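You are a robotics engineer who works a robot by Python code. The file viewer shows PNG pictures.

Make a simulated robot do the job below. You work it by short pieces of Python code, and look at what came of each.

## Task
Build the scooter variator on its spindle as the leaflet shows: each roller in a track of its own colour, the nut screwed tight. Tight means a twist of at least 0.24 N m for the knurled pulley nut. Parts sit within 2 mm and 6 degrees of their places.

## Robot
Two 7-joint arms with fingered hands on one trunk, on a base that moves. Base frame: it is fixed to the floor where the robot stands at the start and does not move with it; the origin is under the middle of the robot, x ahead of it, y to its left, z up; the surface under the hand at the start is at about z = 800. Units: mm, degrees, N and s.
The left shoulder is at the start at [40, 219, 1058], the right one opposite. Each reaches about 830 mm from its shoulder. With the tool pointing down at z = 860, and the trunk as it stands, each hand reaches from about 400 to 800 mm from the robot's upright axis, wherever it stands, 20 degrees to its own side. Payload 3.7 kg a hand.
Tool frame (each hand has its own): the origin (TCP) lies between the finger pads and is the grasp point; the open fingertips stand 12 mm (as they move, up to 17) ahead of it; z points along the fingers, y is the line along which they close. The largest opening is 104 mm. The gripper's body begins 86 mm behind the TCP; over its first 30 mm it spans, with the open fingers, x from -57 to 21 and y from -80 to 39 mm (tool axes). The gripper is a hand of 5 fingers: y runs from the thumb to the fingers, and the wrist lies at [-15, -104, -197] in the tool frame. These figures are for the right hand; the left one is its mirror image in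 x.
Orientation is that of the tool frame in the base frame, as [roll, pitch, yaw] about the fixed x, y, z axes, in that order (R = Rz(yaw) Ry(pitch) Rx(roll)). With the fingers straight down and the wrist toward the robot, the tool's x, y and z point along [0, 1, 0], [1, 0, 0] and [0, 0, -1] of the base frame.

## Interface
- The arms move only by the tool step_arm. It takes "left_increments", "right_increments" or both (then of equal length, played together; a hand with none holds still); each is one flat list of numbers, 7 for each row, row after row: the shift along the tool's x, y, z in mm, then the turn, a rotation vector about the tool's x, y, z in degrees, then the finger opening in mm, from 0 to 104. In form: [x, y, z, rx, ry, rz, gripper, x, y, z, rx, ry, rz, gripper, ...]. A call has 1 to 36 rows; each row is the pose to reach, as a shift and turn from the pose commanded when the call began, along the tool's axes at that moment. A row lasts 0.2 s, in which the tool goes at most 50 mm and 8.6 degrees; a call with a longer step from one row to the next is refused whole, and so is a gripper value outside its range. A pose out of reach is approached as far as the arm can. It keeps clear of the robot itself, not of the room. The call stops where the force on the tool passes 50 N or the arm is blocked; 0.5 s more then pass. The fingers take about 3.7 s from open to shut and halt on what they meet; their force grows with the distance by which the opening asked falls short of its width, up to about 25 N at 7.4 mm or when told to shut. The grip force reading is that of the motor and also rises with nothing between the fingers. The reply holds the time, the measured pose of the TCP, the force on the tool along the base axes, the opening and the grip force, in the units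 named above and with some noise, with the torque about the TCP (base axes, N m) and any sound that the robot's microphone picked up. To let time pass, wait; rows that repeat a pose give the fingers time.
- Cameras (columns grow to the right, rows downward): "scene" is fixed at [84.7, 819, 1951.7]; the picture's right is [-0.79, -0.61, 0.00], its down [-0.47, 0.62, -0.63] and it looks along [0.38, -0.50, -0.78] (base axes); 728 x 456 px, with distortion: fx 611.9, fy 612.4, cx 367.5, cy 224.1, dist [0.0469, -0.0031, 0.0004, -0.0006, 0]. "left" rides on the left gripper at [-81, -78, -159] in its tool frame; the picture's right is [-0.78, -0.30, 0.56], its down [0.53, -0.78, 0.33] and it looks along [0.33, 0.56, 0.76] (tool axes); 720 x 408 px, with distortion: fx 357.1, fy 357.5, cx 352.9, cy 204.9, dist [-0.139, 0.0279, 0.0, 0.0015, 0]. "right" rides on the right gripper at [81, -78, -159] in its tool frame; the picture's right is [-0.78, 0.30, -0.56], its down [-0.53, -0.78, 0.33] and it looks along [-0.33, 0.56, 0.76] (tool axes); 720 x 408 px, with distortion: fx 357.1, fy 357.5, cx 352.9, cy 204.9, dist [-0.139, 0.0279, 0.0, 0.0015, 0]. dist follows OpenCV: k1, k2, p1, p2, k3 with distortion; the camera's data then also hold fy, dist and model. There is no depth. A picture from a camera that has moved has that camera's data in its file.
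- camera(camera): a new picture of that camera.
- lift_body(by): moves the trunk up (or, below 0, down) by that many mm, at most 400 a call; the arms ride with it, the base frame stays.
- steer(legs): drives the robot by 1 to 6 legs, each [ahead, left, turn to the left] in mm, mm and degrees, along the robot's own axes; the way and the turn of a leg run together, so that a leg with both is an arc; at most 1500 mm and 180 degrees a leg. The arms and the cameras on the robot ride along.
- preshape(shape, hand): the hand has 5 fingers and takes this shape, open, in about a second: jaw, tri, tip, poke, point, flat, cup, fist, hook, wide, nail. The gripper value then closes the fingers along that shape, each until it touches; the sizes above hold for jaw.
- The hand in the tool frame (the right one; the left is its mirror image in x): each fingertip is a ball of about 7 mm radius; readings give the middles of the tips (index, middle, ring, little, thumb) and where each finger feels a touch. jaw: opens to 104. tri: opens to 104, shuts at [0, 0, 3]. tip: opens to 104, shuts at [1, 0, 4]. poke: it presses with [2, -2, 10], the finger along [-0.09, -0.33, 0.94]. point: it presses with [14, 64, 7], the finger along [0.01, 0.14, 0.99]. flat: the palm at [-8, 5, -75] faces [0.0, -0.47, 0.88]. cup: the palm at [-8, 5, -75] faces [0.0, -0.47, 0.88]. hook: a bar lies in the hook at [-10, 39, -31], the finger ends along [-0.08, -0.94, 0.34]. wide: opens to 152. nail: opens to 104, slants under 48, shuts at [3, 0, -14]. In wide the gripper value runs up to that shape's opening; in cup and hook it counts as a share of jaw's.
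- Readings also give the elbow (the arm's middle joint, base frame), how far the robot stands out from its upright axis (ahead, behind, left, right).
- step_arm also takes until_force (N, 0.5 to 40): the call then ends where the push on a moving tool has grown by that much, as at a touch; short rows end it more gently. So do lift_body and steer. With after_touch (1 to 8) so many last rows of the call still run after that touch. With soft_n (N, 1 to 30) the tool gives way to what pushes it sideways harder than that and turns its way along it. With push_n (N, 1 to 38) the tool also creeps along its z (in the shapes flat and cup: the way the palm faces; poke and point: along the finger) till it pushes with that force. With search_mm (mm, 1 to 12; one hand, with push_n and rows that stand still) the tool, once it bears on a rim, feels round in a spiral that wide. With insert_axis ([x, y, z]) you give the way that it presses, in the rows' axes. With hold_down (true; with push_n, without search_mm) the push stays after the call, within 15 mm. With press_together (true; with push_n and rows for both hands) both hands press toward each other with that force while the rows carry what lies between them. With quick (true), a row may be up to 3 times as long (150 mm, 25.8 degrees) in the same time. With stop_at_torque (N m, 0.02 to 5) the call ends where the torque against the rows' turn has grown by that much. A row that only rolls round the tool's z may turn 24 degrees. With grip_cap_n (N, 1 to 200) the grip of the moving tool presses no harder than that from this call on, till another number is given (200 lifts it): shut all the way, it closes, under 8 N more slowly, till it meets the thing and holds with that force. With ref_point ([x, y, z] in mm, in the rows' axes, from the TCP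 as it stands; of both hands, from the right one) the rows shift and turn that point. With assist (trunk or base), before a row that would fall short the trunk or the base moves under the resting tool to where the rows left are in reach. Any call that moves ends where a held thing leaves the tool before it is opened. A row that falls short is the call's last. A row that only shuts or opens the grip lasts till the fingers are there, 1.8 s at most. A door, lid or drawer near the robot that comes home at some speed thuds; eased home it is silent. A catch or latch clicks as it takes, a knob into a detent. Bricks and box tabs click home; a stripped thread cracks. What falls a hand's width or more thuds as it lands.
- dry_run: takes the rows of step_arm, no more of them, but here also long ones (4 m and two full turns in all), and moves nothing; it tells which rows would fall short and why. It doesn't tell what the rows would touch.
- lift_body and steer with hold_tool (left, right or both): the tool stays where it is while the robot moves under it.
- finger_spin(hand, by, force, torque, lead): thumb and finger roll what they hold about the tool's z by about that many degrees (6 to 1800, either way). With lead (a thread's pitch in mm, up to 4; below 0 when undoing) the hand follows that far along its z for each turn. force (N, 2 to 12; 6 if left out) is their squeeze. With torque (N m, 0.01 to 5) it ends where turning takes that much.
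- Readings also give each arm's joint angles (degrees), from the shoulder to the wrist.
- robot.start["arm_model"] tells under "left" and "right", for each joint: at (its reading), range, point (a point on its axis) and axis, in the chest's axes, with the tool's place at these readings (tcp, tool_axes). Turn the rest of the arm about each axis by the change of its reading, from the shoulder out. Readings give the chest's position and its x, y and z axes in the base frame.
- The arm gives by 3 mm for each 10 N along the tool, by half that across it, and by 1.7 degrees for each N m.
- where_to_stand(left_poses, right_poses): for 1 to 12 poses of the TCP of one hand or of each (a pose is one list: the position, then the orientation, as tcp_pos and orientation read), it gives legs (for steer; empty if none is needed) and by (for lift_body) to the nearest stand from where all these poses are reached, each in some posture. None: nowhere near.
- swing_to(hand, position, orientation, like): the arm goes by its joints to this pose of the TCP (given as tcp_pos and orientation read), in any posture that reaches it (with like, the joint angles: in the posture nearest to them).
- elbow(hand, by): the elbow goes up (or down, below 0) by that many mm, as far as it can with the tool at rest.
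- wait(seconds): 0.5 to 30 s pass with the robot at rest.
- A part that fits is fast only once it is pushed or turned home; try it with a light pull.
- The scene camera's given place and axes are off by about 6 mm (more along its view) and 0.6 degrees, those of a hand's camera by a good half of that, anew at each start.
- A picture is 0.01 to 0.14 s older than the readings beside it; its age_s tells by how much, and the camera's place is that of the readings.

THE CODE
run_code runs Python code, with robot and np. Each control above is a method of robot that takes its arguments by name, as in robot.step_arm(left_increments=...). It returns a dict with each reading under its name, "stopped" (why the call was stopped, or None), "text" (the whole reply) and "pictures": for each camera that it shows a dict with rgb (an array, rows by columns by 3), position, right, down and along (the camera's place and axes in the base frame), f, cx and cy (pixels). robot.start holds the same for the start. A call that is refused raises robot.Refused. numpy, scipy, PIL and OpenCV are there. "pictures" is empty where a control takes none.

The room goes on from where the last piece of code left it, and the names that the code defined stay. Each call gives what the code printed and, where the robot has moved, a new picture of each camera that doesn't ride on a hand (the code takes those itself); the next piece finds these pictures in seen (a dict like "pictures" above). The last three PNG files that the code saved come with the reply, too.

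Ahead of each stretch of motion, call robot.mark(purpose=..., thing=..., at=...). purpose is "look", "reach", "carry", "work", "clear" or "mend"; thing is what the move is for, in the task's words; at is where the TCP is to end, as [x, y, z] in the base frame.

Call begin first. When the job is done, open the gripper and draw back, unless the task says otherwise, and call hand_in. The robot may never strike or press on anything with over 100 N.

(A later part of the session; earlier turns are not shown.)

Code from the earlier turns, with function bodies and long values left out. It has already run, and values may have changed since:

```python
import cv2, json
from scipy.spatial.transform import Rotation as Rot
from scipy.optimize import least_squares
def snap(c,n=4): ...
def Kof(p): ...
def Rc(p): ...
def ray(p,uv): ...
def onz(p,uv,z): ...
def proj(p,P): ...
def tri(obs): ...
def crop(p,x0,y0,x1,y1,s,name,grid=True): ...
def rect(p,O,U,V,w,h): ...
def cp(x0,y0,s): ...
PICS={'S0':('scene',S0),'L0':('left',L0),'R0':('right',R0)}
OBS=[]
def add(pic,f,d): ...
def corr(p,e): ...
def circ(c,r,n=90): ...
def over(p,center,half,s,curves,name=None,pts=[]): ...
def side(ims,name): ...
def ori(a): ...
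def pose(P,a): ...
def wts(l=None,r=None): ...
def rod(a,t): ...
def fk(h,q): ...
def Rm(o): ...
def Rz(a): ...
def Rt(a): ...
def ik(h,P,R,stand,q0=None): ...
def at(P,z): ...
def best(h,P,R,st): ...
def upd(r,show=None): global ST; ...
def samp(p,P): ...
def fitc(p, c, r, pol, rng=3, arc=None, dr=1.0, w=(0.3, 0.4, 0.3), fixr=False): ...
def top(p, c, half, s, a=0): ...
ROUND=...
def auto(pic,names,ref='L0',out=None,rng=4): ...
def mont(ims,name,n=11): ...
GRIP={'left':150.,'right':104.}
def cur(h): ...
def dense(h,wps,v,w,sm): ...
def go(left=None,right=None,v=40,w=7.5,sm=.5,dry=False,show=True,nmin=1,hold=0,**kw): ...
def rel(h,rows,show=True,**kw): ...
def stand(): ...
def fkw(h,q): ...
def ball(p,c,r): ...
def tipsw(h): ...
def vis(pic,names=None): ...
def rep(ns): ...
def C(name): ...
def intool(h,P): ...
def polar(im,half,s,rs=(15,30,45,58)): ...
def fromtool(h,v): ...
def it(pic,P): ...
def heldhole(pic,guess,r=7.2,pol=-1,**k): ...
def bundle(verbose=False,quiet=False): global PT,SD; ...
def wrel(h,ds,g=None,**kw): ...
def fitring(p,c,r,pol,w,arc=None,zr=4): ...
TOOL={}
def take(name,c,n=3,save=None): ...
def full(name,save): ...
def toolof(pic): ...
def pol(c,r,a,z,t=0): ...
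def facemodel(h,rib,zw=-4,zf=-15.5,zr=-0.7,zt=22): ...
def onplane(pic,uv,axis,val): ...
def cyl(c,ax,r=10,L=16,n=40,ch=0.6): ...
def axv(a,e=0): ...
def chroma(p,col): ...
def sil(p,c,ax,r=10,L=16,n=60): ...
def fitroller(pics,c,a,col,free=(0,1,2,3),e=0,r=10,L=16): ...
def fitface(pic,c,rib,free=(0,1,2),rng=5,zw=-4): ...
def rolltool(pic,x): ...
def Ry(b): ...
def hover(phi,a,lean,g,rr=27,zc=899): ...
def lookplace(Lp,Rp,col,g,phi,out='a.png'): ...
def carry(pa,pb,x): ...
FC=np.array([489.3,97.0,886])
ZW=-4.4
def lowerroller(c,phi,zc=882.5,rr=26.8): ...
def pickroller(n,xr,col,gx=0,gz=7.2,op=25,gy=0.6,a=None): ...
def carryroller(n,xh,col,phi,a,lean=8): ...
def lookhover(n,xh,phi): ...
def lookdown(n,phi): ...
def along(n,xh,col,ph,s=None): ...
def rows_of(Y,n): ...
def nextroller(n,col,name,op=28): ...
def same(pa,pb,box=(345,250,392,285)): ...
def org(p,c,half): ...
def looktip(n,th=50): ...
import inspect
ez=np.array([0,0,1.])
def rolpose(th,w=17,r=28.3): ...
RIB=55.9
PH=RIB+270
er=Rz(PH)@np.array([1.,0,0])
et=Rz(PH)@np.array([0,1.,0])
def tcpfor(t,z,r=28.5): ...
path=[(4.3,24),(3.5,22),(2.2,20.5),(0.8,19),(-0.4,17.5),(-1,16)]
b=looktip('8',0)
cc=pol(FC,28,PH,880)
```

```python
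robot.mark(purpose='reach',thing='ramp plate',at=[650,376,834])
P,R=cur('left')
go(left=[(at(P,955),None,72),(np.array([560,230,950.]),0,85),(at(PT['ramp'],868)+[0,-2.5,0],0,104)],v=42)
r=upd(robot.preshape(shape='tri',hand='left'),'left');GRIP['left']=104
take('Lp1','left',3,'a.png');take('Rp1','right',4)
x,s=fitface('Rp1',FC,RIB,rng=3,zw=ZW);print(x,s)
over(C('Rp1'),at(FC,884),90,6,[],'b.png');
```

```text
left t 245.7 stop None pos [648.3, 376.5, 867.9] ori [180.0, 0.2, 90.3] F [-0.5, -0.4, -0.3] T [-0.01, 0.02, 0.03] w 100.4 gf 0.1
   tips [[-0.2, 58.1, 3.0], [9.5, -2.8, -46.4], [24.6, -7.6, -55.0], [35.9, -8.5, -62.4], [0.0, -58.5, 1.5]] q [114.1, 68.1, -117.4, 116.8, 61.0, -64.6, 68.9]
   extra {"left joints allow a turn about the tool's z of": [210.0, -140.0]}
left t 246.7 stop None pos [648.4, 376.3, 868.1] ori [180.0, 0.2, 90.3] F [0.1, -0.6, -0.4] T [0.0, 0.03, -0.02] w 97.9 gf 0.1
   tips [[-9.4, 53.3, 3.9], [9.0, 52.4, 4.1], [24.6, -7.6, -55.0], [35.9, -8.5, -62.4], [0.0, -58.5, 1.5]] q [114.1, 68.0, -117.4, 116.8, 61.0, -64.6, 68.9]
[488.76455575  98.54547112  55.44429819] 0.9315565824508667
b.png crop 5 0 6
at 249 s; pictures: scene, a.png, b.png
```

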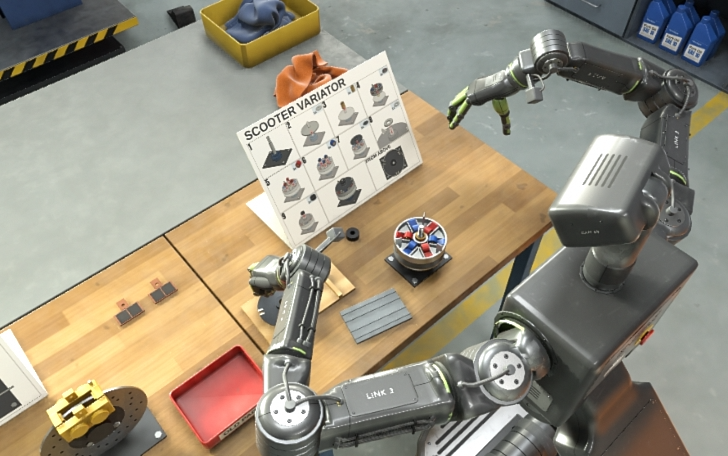

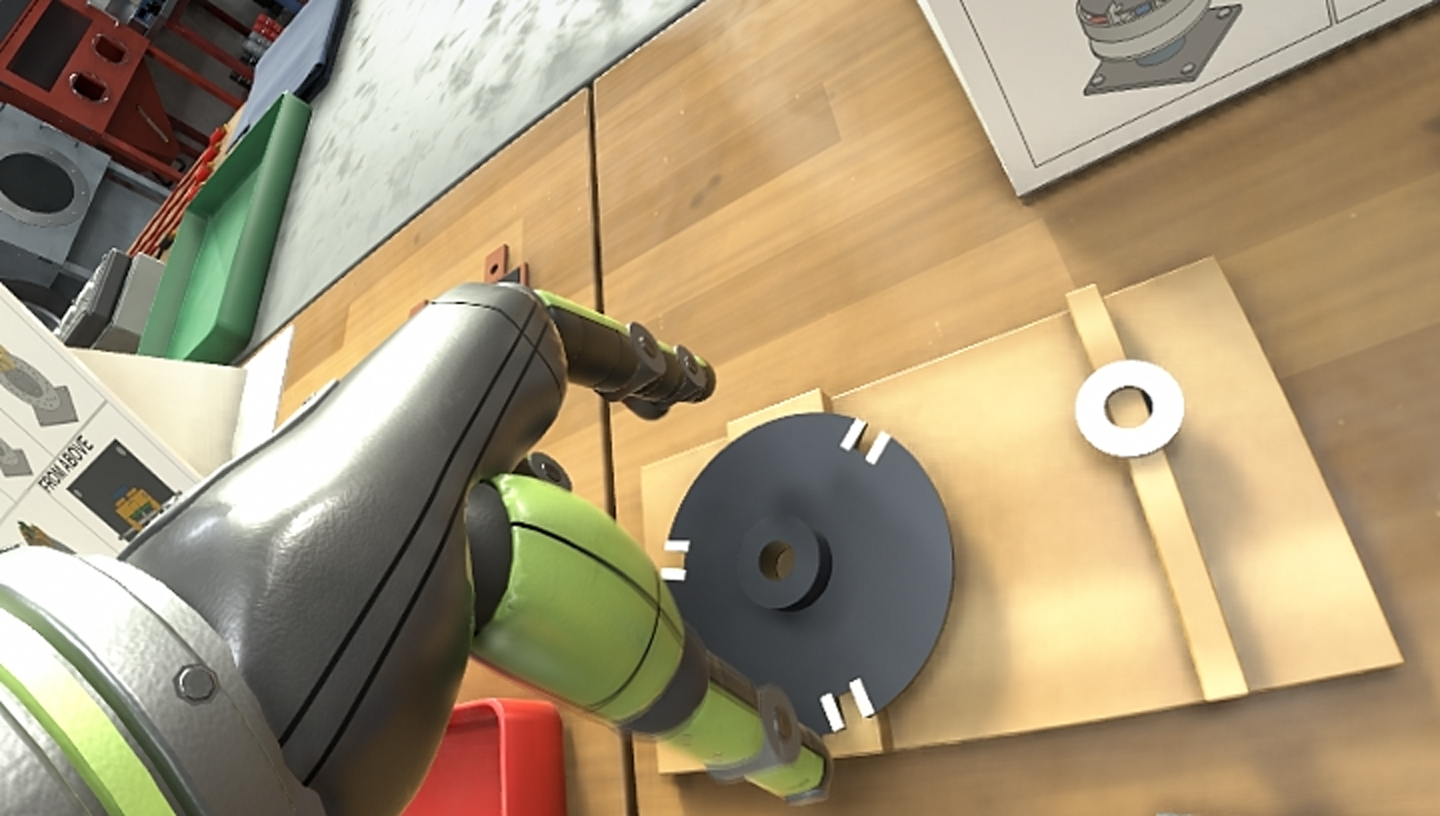

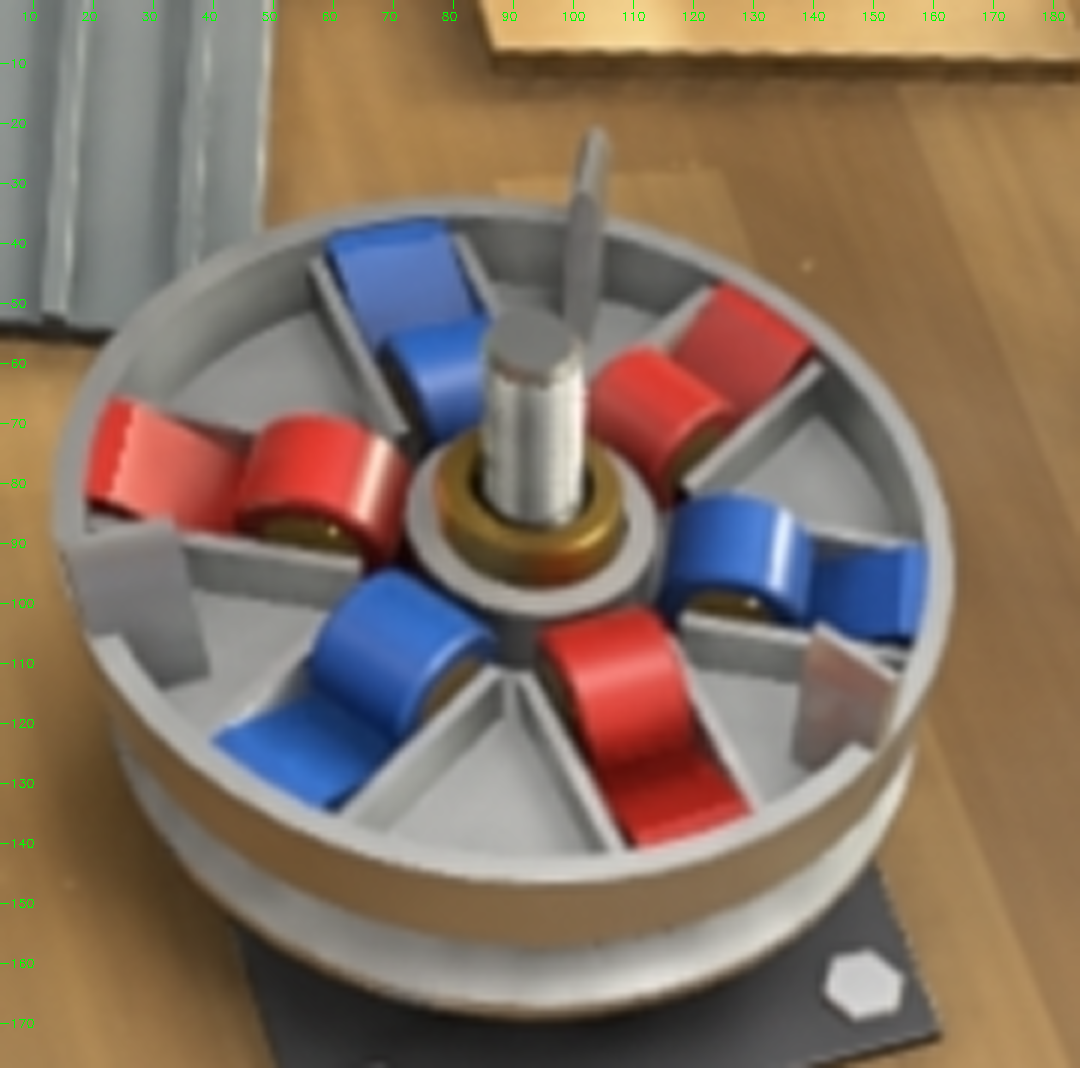

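```python
print(ROUND)
p=C('Lp1')
c=PT['ramp']
over(p,c,100,6,[circ(c,14),circ(c,6.3),circ(at(c,823),54),circ(at(c,823),14)],'a.png',pts=[PT[k] for k in('w1a','w1b','w2a','w2b')])
ims=auto('Lp1','ramp washer bFR bNR'.split());side(ims,'b.png')
```

```text
{'b1': (6.5, 1), 'b2': (6.5, 1), 'b3': (6.5, 1), 'b4': (6.5, 1), 'sp': (5.2, 1), 'sleeve': (7.3, -1), 'washer': (14, 1), 'nut': (5.5, -1), 'fixed': (7.2, -1), 'ramp': (6.3, -1), 'hub': (11.7, -1)}
a.png crop 286 179 6
at 249 s; pictures: a.png, b.png
```

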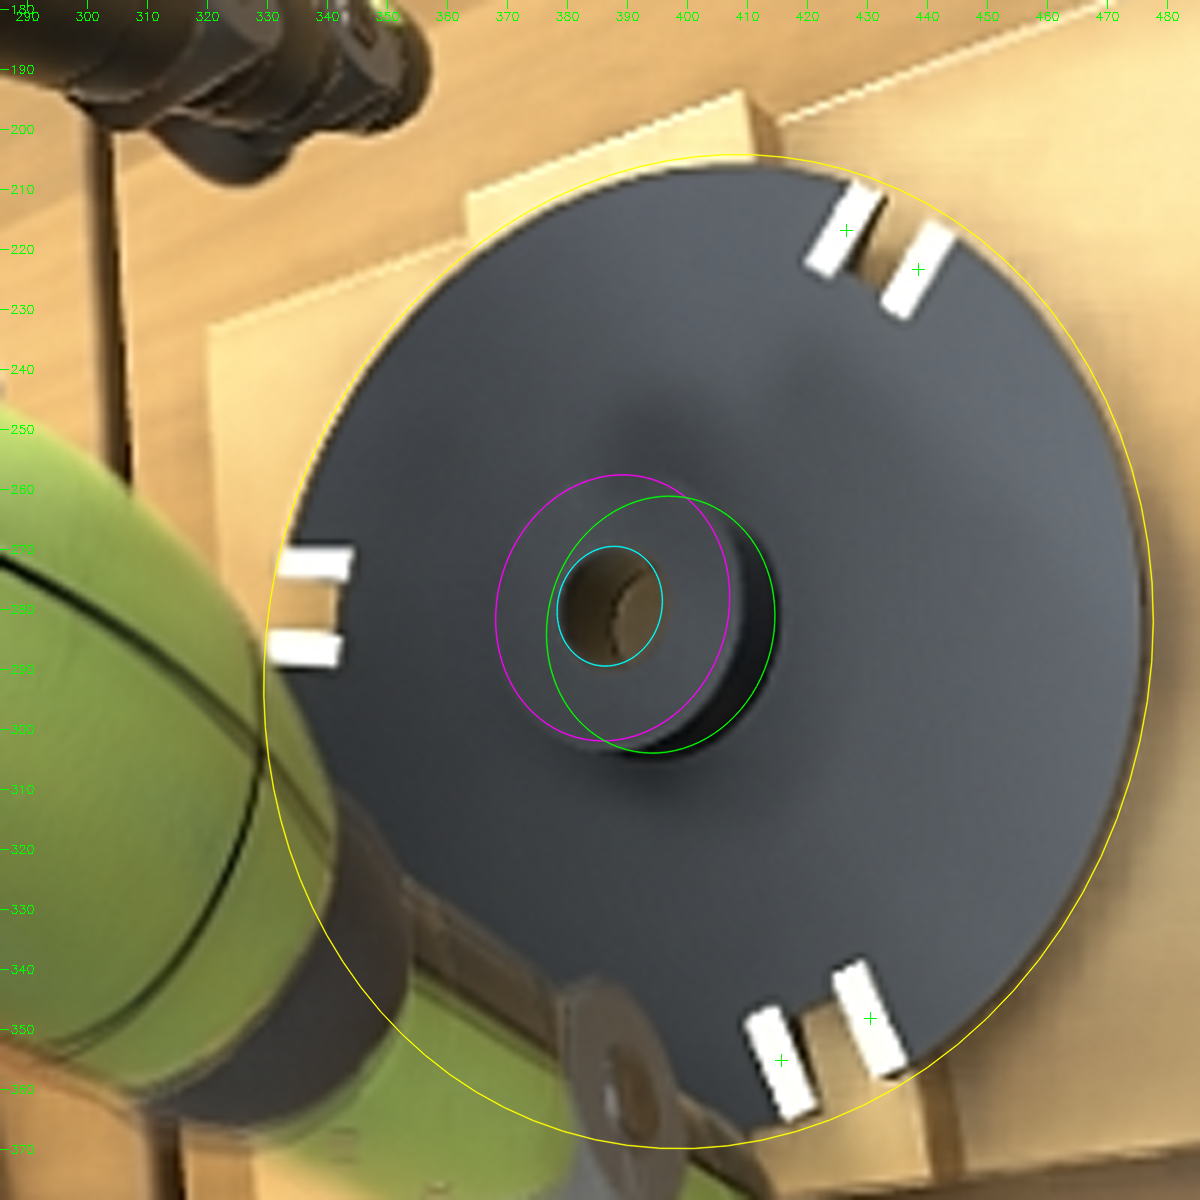

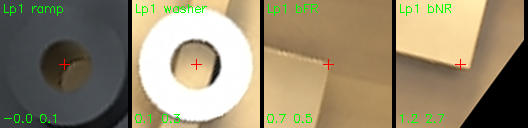

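```python
OBS[:]=[o for o in OBS if not(o[0]=='Lp1' and o[1]=='bNR')]
def padcent(pic,P,rad=7):
    p=C(pic);u,v=proj(p,P)[0];g=p['rgb'].astype(float)[:,:,2]
    x0,y0=int(u)-16,int(v)-16;w=g[y0:y0+33,x0:x0+33];th=0.88*w.max()
    n,lab=cv2.connectedComponents((w>th).astype(np.uint8),connectivity=4);bestc=None
    for i in range(1,n):
        m=lab==i
        if m.sum()<6: continue
        yy,xx=np.nonzero(m);c=np.array([xx.mean()+x0,yy.mean()+y0]);d=np.hypot(*(c-[u,v]))
        if d<rad and(bestc is None or d<bestc[0]): bestc=(d,c,m.sum())
    return bestc
c=at(PT['ramp'],823.8)
pads=lambda c,ang:[pol(c,47.3,ang+120*k,c[2],5*s) for k in range(3) for s in(-1,1)]
W=[]
for P in pads(c,61):
    b=padcent('Lp1',P);w=onz(C('Lp1'),b[1],823.8);W.append(w);print(b[2],w.round(1))
W=np.array(W);cc=W.mean(0);print(cc,[ (np.degrees(np.arctan2(*((W[2*k]+W[2*k+1])/2-cc)[1::-1]))%120).round(1) for k in range(3)],np.linalg.norm(W-cc,axis=1).round(1))
go(left=[(np.array([650.3,378.4,840]),0,44)],v=8,nmin=8)
take('Lp2','left',2);h=heldhole('Lp2',it('Lp2',PT['ramp']),6.3,w=(0,0,1))
p=C('Lp2');over(p,h,80,6,[circ(h,15),circ(h,6.3)]+[ball(p,t,6) for t in tipsw('left')[[0,1,4]]],'a.png');
```

```text
44 [677.6 416.9 823.8]
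51 [668.6 421.8 823.8]
92 [602.9 382.5 823.8]
101 [603.1 372.2 823.8]
77 [670.1 335.2 823.8]
70 [679.  340.5 823.8]
[650.22839042 378.19356952 823.8       ] [np.float64(61.0), np.float64(61.0), np.float64(61.1)] [47.4 47.3 47.5 47.5 47.4 47.5]
left t 252.6 stop None pos [650.3, 377.0, 839.8] ori [180.0, 0.1, 89.8] F [0.1, -0.2, 0.0] T [-0.05, 0.01, 0.0] w 42.2 gf 0.0
   tips [[-8.3, 27.4, 3.8], [9.2, 27.9, 4.1], [24.8, -7.4, -56.0], [37.0, -8.3, -62.5], [0.1, -28.2, 3.3]] q [110.2, 67.9, -118.3, 116.0, 57.1, -61.3, 70.5]
   extra {"left joints allow a turn about the tool's z of": [210.0, -140.0]}
hole [648.6 378.1 833.8] tool [ 1.1 -1.7  6. ] r 6.2 s 0.4 px [367.  273.4]
a.png crop 286 193 6
at 253 s; pictures: scene, a.png
```

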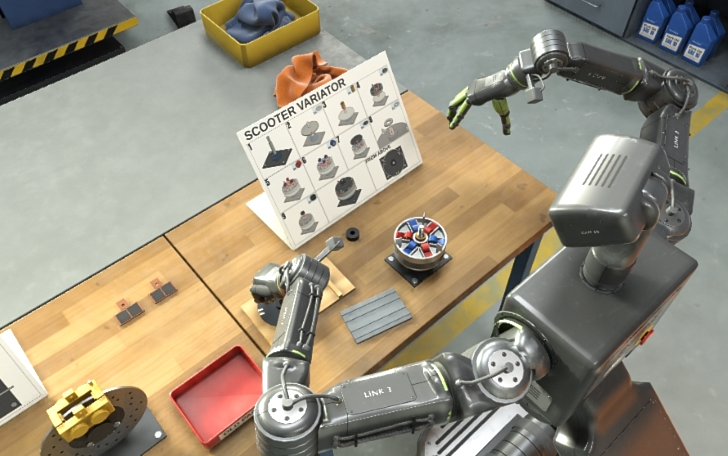

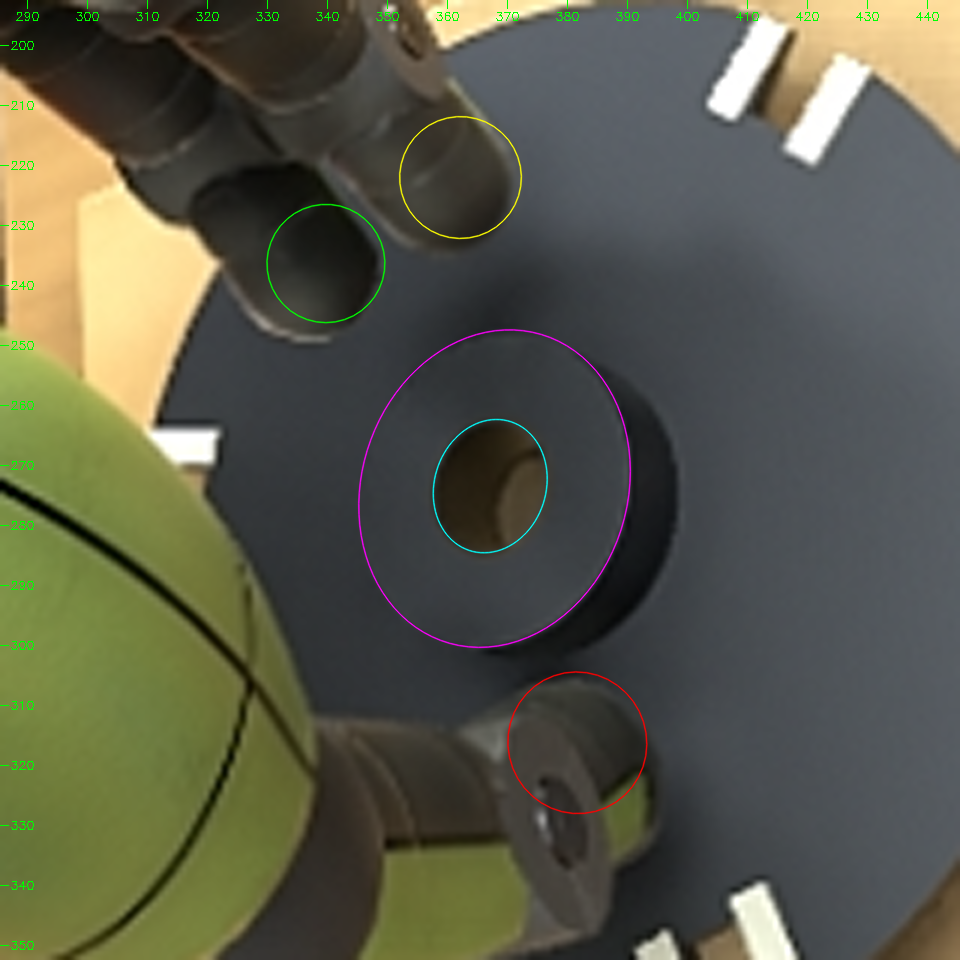

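```python
r=rel('left',[[.3,0,4,0,0,0,44],[.4,0,6.5,0,0,0,44],[.4,0,8,0,0,0,44],[.4,0,9,0,0,0,44],[.4,0,10,0,0,0,44]],until_force=2)
print(r['stopped'])
```

```text
left t 256.5 stop stopped in row 5 (left hand): the force on the tool changed by as much as was asked; the commanded pose now lies on the row's line, as far along as the tool got pos [649.4, 378.7, 832.7] ori [179.9, 0.1, 89.8] F [-0.5, 0.5, -0.1] T [0.06, -0.01, 0.04] w 44.2 gf 0.0
   tips [[-8.3, 30.0, 4.3], [9.0, 28.4, 4.2], [25.4, -7.5, -54.9], [37.0, -8.3, -62.5], [-0.3, -29.3, 3.1]] q [110.7, 67.6, -120.6, 116.0, 56.0, -59.9, 71.7]
   extra {'left_touch': [[-12.4, 29.9, 11.5], None, None, None, None], "left joints allow a turn about the tool's z of": [210.0, -120.0], 'stopped in row 5 (left hand)': "the force on the tool changed by as much as was asked; the commanded pose now lies on the row's line, as far along as the tool got"}
stopped in row 5 (left hand): the force on the tool changed by as much as was asked; the commanded pose now lies on the row's line, as far along as the tool got
at 257 s; pictures: scene
```

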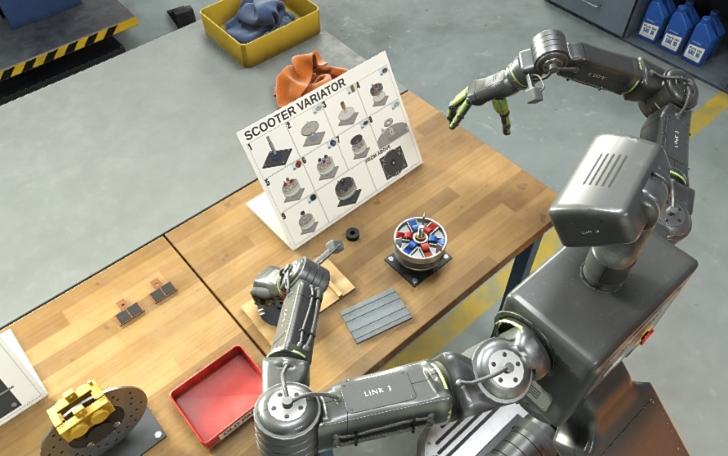

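```python
r=rel('left',[[0,0,0,0,0,0,18]],grip_cap_n=18)
take('Lp3','left',2);h=heldhole('Lp3',it('Lp3',PT['ramp']),6.3,w=(0,0,1))
p=C('Lp3');over(p,h,100,5,[circ(h,15),circ(h,6.3)]+[ball(p,t,6) for t in tipsw('left')[[0,1,4]]],'a.png');
```

```text
left t 259.8 stop None pos [649.4, 378.7, 832.4] ori [179.9, 0.1, 89.8] F [-0.1, 0.5, 0.5] T [-0.01, -0.03, -0.02] w 25.2 gf 12.2
   tips [[-8.5, 19.2, 4.4], [9.3, 17.1, 2.9], [25.2, -7.0, -59.9], [35.9, -7.8, -66.8], [-0.4, -19.1, 2.3]] q [110.7, 67.6, -120.6, 116.0, 56.0, -59.9, 71.7]
   extra {'left_mean force': [0.11, 0.17, 0.78], 'left_touch': [[-7.6, 15.5, 4.5], [7.2, 14.1, 3.1], None, None, [-0.6, -14.8, 2.1]], 'right_mean force': [0.02, 0.07, 0.08], "left joints allow a turn about the tool's z of": [210.0, -120.0]}
hole [649.2 378.  833.8] tool [-0.7 -0.2 -1.4] r 6.2 s 0.33 px [360.8 269. ]
a.png crop 260 168 5
at 260 s; pictures: scene, a.png
```

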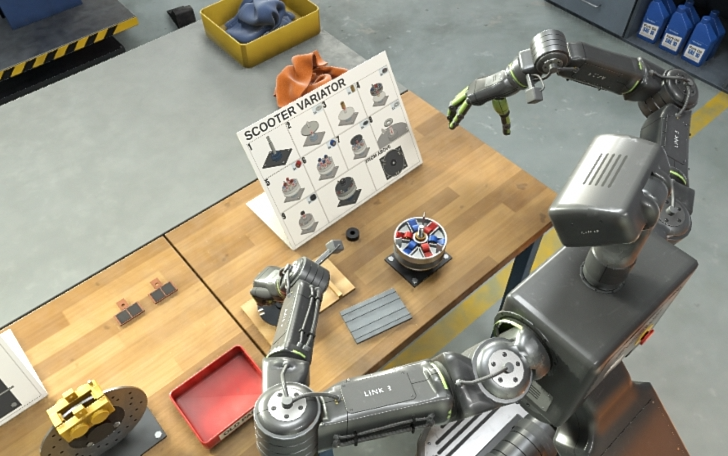

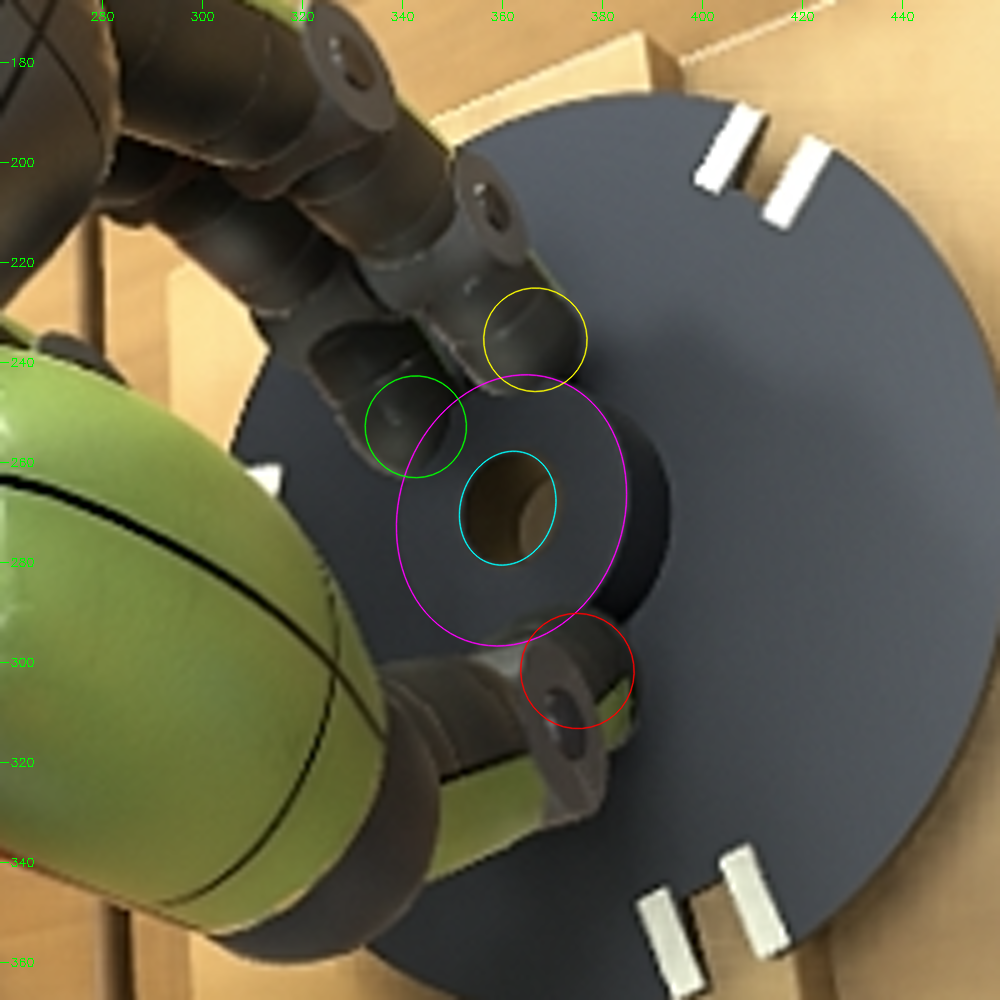

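```python
robot.mark(purpose='carry',thing='ramp plate',at=[490,98,904])
r=rel('left',[[0,0,-z,0,0,0,18] for z in (1.5,4,8,13)])
def platefit(pic,x0,show=None):
    # x: tool-frame hole-top xyz, rotvec(deg) about tool axes ; pads + hole + rim edge
    p=C(pic);Pt,R=toolof(pic)
    def W(x,M): return Pt+(x[:3]+Rot.from_rotvec(np.radians(x[3:6])).apply(M))@R.T
    M=np.array([(np.array(q)-[0,0,10])@Rt(0) for q in pads(np.zeros(3),61)])
    obs=[]
    for m in M[2:]:
        b=padcent(pic,W(x0,m[None])[0])
        if b: obs.append((m,b[1]))
    hh,rr,s=fitc(p,W(x0,np.zeros((1,3)))[0],6.3,-1,w=(0,0,1));obs.append((np.zeros(3),proj(p,hh)[0]))
    Mo=np.array([o[0] for o in obs]);U=np.array([o[1] for o in obs])
    f=lambda x:np.r_[(proj(p,W(x,Mo))-U).ravel()/.25,(x[2]-x0[2])/1.]
    s=least_squares(f,x0);print(pic,'plate in tool',s.x.round(1),'res',(np.abs(s.fun[:-1]).max()*.25).round(2),len(obs))
    cv=[W(s.x,circ(np.array([0,0,z]),r)) for z,r in((0,6.3),(0,15),(10,53))]
    if show: over(p,hh,115,4,cv,show,pts=W(s.x,M))
    return s.x
from scipy.spatial.transform import Rotation as Rot
from scipy.optimize import least_squares
x3=platefit('Lp3',np.array([-.7,-.2,-1.4,0,0,0]))
take('Lp4','left',2);x4=platefit('Lp4',x3,'a.png')
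```

```text
left t 261.8 stop None pos [650.1, 378.4, 845.1] ori [179.9, 0.1, 89.8] F [-0.5, -1.0, -2.5] T [0.0, -0.02, 0.02] w 24.8 gf 18.0
   tips [[-8.4, 19.0, 4.1], [9.3, 17.1, 2.9], [25.2, -4.2, -64.5], [36.3, -4.5, -71.4], [-0.5, -18.4, 1.0]] q [112.0, 67.9, -119.6, 116.2, 57.9, -61.4, 70.2]
   extra {'left_touch': [[-7.5, 14.7, 3.9], [7.6, 13.7, 3.6], None, None, [-1.0, -14.1, 3.1]], "left joints allow a turn about the tool's z of": [210.0, -140.0]}
Lp3 plate in tool [-1.  -0.4 -1.7 -1.8  2.8 -1.4] res 0.11 3
Lp4 plate in tool [-2.6 -2.7 -4.8  6.1 -1.1 -3.9] res 1.83 5
a.png crop 247 153 4
at 262 s; pictures: scene, a.png
```

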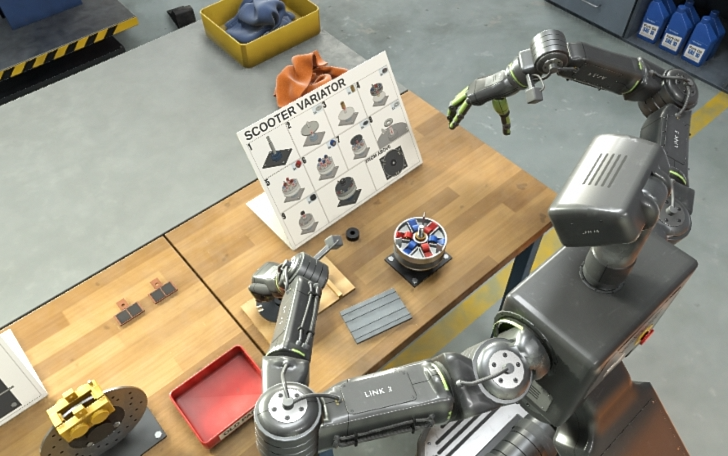

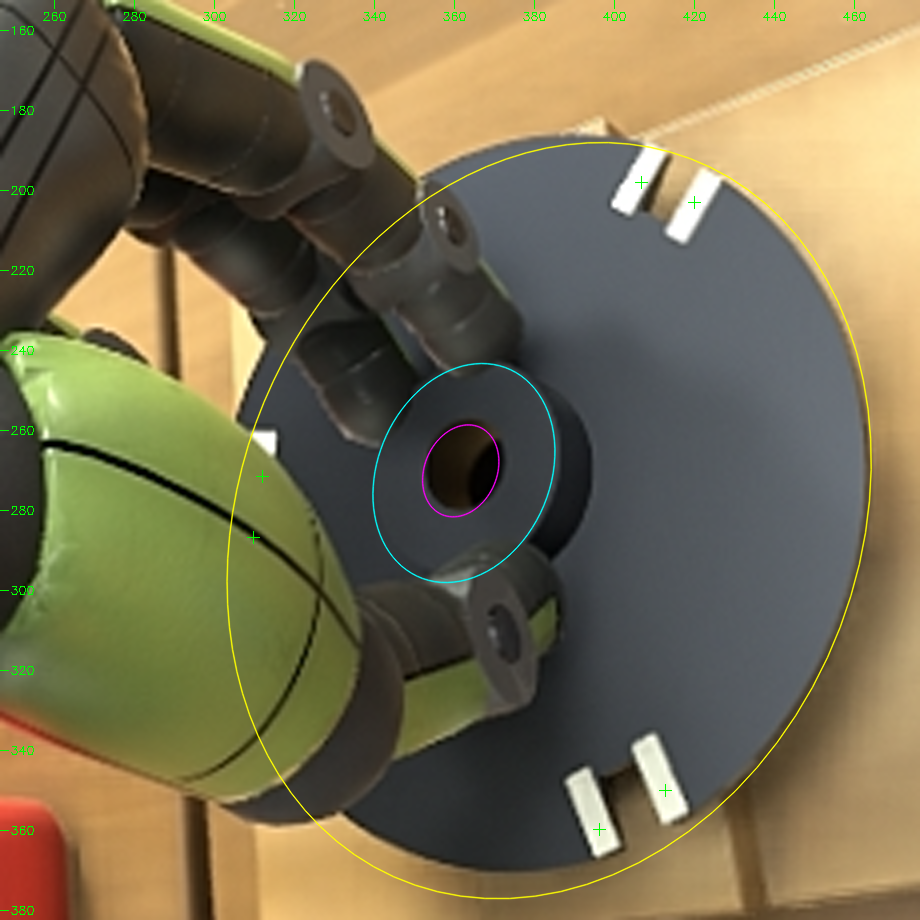

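```python
from scipy.ndimage import map_coordinates
from scipy.optimize import minimize
def plateedges():
    E=[]  # point, outward normal, polarity(+ bright inside), channel, tag  (plate frame = world axes at pick, hole top origin)
    for a in range(0,360,10): u=axv(a);E.append((6.25*u,u,-1,2,0))
    for k in range(3):
        a=61+120*k;u=axv(a);t=axv(a+90)
        for s in(-1,1):
            for r in np.arange(43,52.1,1.5): E.append((r*u+s*6.9*t-[0,0,10],s*t,1,2,1));E.append((r*u+s*3.3*t-[0,0,10],-s*t,1,2,1))
            for tt in(4.2,5.1,6): E.append((41.5*u+s*tt*t-[0,0,10],-u,1,2,2));E.append((52.9*u+s*tt*t-[0,0,10],u,1,2,3))
    for a in range(0,360,3):
        if abs((a-61+60)%120-60)>10: u=axv(a);E.append((52.9*u-[0,0,10.4],u,-1,3,4))
    return [np.array(x) for x in zip(*E)]
PE=plateedges()
def edgefind(p,Pw,Nw,pol_,ch,L=2.0):
    rgb=p['rgb'].astype(np.float32);G=[rgb[:,:,0],rgb[:,:,1],rgb[:,:,2],200*(rgb[:,:,0]-rgb[:,:,2])/(rgb[:,:,0]+rgb[:,:,2]+20)]
    ss=np.arange(-L,L+.01,.1);out=[];st=[]
    for P,N,pl,c in zip(Pw,Nw,pol_,ch):
        q=proj(p,P+ss[:,None]*N);v=map_coordinates(G[c],[q[:,1],q[:,0]],order=1,mode='nearest')
        g=-pl*(v[8:]-v[:-8]);i=np.argmax(g);w=np.clip(g-.7*g[i],0,None);w[np.abs(np.arange(len(g))-i)>6]=0
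        s=(w@ss[4:-4])/(w.sum()+1e-9);out.append(proj(p,P+s*N)[0]);st.append(g[i])
    return np.array(out),np.array(st)
def platefit(pics,c0,R0,show=None,its=(3,1.6,1.2),zs=1.5,masks={}):
    x=np.zeros(6);W=lambda x,M,t=1:t*(c0+x[:3])+Rot.from_rotvec(np.radians(x[3:6])).apply(M@R0.T)
    for L in its:
        D=[]
        for pic in pics:
            p=C(pic);Pw=W(x,PE[0]);Nw=W(x,PE[1],0);U,st=edgefind(p,Pw,Nw,PE[2],PE[3],L)
            ok=st>np.where(PE[4]==0,10,np.where(PE[4]==4,25,35))
            if pic in masks: ok&=masks[pic](U)
            T=np.cross(Nw,W(x,np.array([[0,0,1.]]),0));tq=proj(p,Pw+T)-proj(p,Pw);nq=np.c_[-tq[:,1],tq[:,0]];nq/=np.linalg.norm(nq,axis=1)[:,None]
            D.append((p,ok,U,nq))
        f=lambda x:np.r_[np.concatenate([((proj(p,W(x,PE[0][ok]))-U[ok])*nq[ok]).sum(1)/.3 for p,ok,U,nq in D]),x[2]/zs*3]
        s=least_squares(f,x,loss='cauchy');x=s.x
    c=c0+x[:3];R=Rot.from_rotvec(np.radians(x[3:6])).as_matrix()@R0
    print(pics,'plate',c.round(1),'tilt(n xy deg)',np.degrees(R[:2,2]).round(1),'slot',(61+np.degrees(np.arctan2(R[1,0],R[0,0]))).round(1),'n',[d[1].sum() for d in D],'med',(np.median(np.abs(s.fun))*.3).round(2),'tool',it(pics[0],c).round(1))
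    if show: side([over(p,c-[0,0,10],105,4,[W(x,circ(np.array([0,0,z]),r)) for z,r in((0,6.3),(0,15),(-10.4,53))],pts=W(x,np.array(pads(np.array([0,0,-10.]),61)))) for p,_,_,_ in D],show)
    return c,R
for k in('Lp1','Lp2','Lp3'): platefit([k],np.array([649.5,378.1,833.8]),np.eye(3))
c4,R4=platefit(['Lp4'],np.array([650,378.1,846]),np.eye(3),'a.png')
```

```text
['Lp1'] plate [650.1 378.5 833.2] tilt(n xy deg) [-1.1  0.1] slot 60.7 n [np.int64(183)] med 0.28 tool [ 2.3  1.7 34.8]
['Lp2'] plate [648.7 378.7 833.3] tilt(n xy deg) [-0.4  1.8] slot 60.3 n [np.int64(174)] med 0.23 tool [ 1.7 -1.6  6.5]
['Lp3'] plate [649.3 378.3 833.2] tilt(n xy deg) [-1.7  0.1] slot 61.0 n [np.int64(170)] med 0.31 tool [-0.4 -0.1 -0.8]
['Lp4'] plate [650.4 378.  844.6] tilt(n xy deg) [-2.1 -0.9] slot 61.1 n [np.int64(182)] med 0.3 tool [-0.4  0.3  0.5]
at 262 s; pictures: a.png
```

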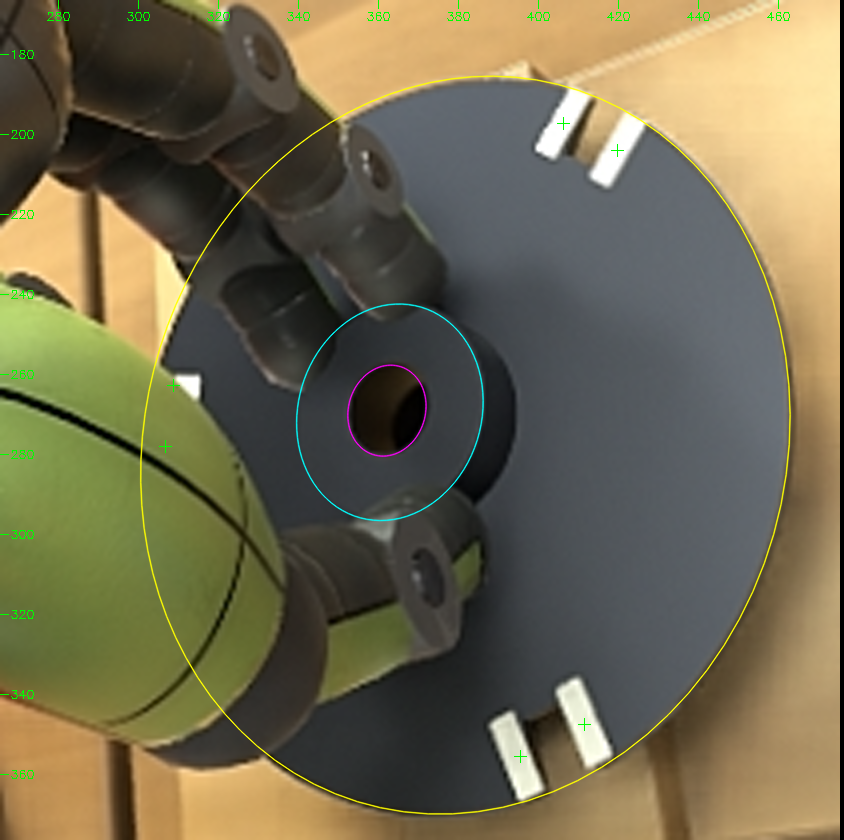

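```python
RIB=55.6
go(left=[(np.array([640,360,915.]),-1,18),(np.array([570,238,958.]),-3.5,18),(np.array([490.2,98.2,952]),-5.5,18)],v=26)
take('Lp5','left',3);take('Rp5','right',3)
P,R=cur('left')
c5,R5=platefit(['Lp5'],P+R@np.array([-.4,.3,.5]),Rz(-5.5),'a.png')
full('Lp5','b.png');full('Rp5','c.png')
```

```text
left t 264.8 stop stopped in row 2 (left hand): the held thing left the tool; the commanded pose is now the measured one pos [649.1, 375.9, 855.1] ori [179.9, 0.1, 89.8] F [0.0, 0.3, 0.3] T [0.02, -0.01, 0.0] w 16.5 gf 0.1
   tips [[-8.4, 16.5, 4.5], [7.3, 15.2, 3.4], [25.3, -7.6, -55.3], [36.2, -7.9, -61.4], [-1.0, -16.7, 2.9]] q [112.9, 67.8, -118.7, 116.6, 59.2, -62.6, 69.7]
   extra {"left joints allow a turn about the tool's z of": [210.0, -140.0], 'stopped in row 2 (left hand)': 'the held thing left the tool; the commanded pose is now the measured one'}
['Lp5'] plate [649.9 373.4 854.8] tilt(n xy deg) [1.4 0.1] slot 57.3 n [np.int64(19)] med 0.15 tool [-2.5  0.8  0.3]
at 266 s; pictures: scene, a.png, b.png, c.png
```

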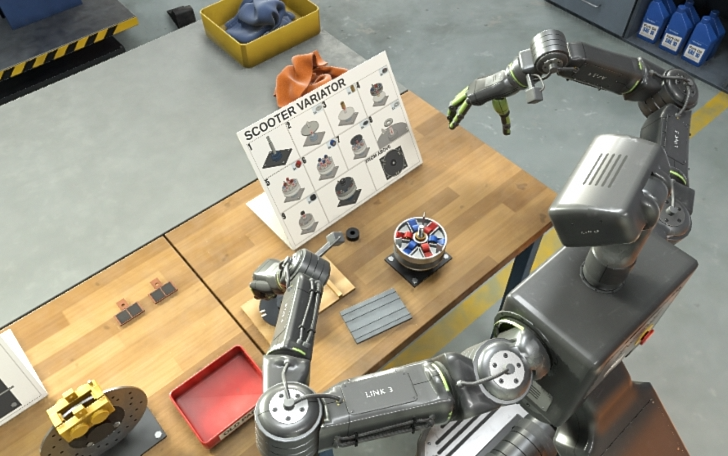

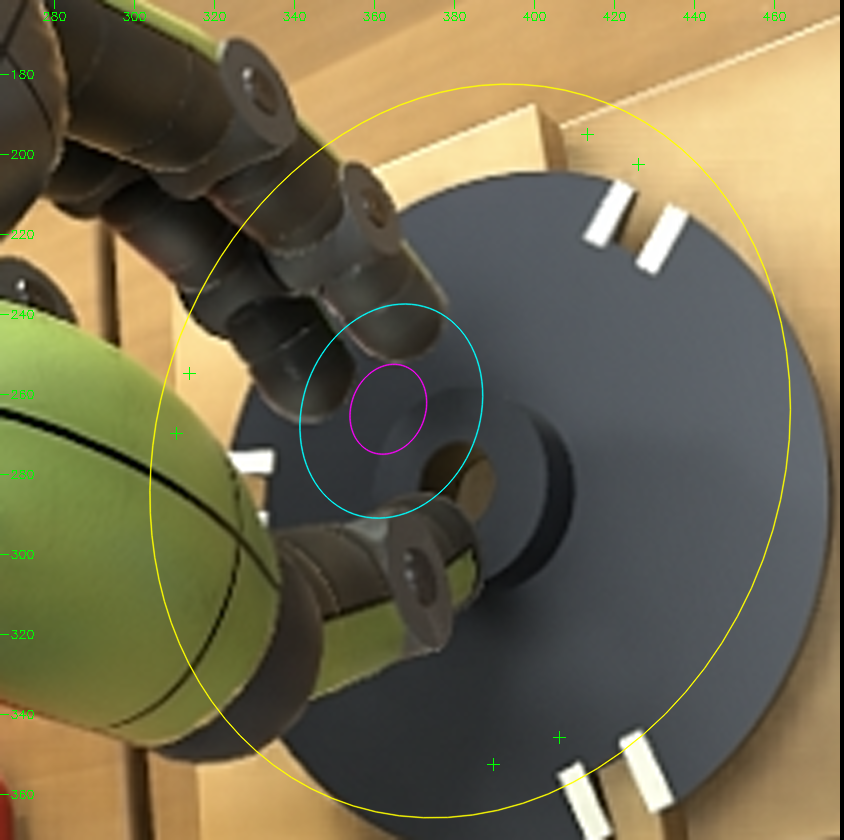

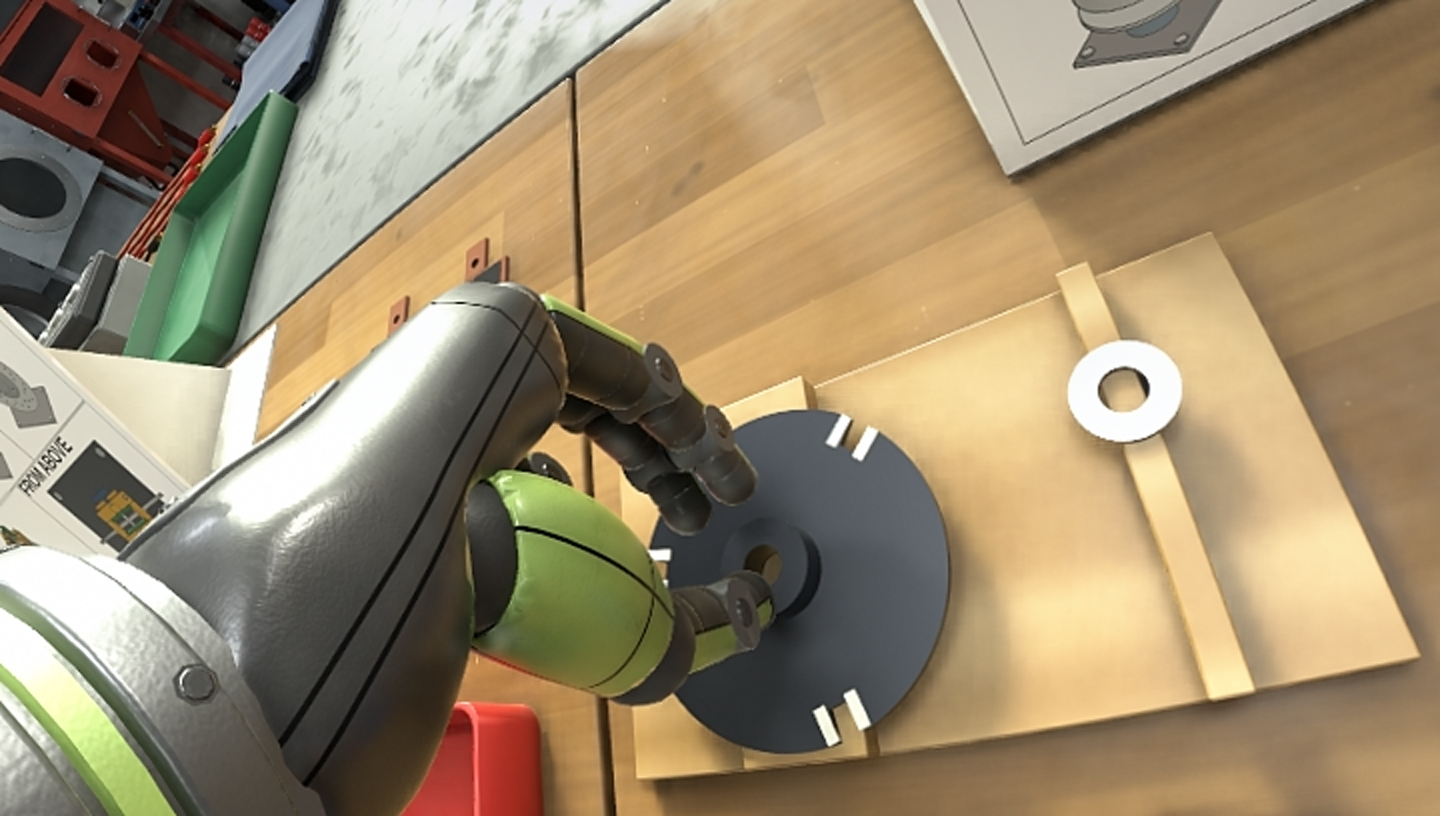

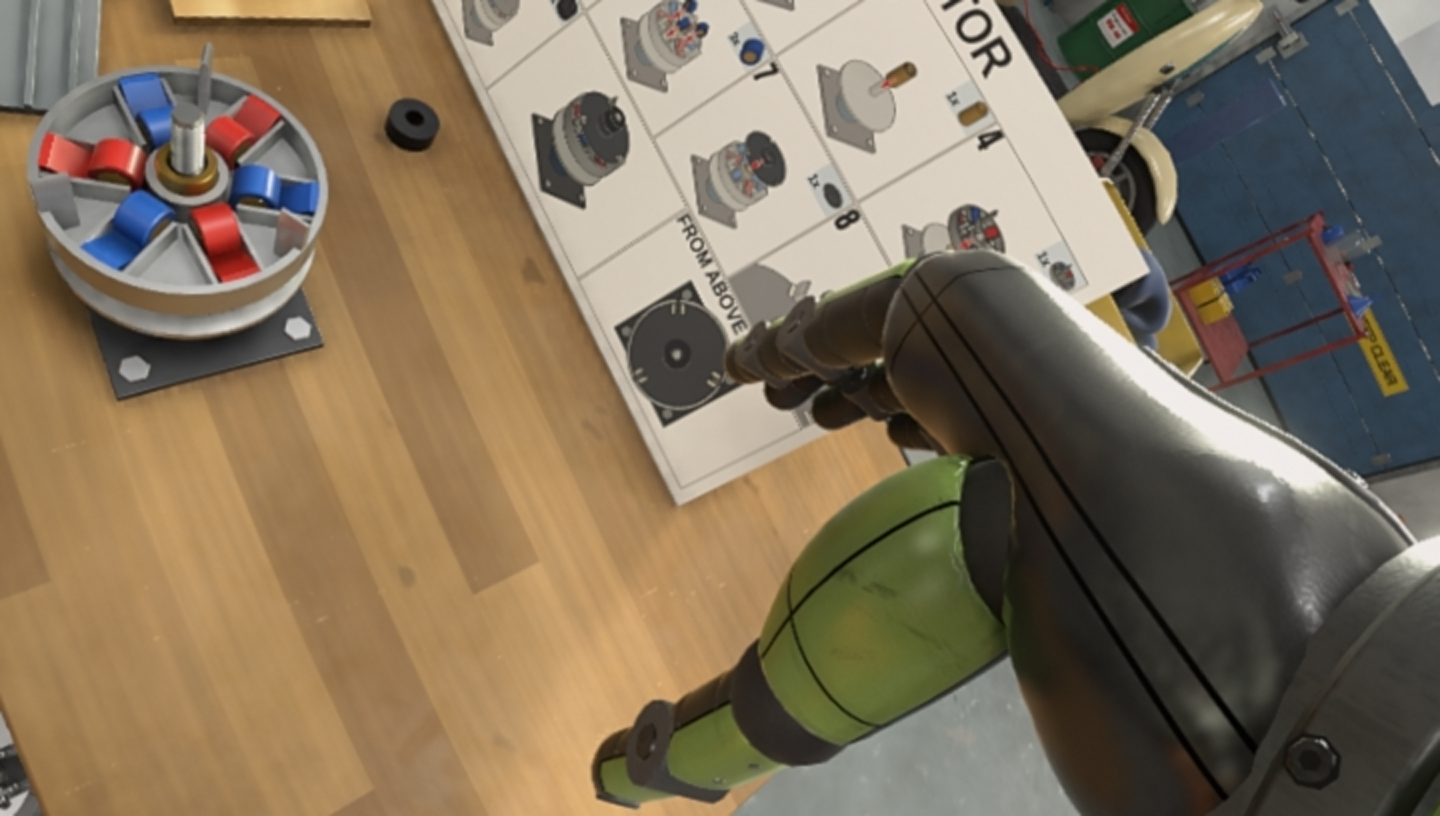

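```python
c5,R5=platefit(['Lp5'],np.array([648,377,833.3]),np.eye(3),'a.png',its=(4,3,1.6,1.2),zs=.5)
for k in PICS:
    if k in TOOL and not k[1]=='m': P,R=TOOL[k];print(k,P.round(0),round(np.degrees(np.arctan2(R[1,1],R[0,1]))),end=' | ')
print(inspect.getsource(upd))
```

```text
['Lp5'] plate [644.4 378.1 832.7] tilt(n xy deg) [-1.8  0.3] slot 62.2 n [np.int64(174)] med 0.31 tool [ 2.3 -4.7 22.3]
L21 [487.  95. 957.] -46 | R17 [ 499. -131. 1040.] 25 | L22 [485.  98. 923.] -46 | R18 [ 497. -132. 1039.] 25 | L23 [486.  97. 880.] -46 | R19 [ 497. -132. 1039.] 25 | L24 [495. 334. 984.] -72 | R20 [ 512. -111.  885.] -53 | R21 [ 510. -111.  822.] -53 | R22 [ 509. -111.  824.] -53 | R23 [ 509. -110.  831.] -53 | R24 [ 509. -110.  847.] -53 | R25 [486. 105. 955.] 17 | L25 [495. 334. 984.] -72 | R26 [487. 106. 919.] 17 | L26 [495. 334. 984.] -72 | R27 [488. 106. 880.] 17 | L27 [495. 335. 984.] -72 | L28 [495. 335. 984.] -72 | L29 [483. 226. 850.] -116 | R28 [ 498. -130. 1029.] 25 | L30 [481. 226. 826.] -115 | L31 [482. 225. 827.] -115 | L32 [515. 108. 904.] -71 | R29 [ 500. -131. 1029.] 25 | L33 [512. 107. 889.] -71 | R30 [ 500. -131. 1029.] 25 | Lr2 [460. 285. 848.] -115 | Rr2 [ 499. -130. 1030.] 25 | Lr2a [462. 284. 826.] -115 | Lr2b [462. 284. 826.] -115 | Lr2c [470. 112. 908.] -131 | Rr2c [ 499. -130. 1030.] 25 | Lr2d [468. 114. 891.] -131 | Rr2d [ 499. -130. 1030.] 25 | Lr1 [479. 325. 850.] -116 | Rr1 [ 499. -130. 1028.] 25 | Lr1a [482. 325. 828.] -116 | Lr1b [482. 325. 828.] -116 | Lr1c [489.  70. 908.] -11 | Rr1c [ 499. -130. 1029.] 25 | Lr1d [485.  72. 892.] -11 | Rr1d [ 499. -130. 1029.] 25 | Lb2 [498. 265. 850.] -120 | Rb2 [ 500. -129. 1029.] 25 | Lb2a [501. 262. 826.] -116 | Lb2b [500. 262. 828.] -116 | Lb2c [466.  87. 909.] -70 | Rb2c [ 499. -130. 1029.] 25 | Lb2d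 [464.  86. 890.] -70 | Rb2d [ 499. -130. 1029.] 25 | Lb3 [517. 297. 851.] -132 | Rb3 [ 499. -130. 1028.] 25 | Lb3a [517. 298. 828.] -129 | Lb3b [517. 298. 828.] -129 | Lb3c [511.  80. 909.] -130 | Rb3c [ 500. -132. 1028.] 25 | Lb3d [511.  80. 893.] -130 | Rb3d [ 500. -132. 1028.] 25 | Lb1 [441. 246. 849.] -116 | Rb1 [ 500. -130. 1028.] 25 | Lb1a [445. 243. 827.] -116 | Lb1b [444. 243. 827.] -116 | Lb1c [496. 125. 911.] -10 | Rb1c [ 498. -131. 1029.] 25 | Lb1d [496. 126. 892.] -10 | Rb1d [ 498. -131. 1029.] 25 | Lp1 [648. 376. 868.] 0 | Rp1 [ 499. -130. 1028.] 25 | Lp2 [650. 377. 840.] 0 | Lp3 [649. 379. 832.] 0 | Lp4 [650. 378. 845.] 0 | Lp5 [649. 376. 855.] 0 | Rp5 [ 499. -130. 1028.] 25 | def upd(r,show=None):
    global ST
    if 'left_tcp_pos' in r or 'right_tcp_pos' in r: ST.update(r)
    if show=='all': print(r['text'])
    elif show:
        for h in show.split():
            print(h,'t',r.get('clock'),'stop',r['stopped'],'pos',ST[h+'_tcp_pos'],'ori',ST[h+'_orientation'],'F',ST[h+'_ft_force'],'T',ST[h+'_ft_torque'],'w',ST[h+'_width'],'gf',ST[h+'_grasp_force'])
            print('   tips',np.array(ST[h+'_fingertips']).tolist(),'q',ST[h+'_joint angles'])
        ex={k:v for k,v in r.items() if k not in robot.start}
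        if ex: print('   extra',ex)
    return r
at 266 s; pictures: a.png
```

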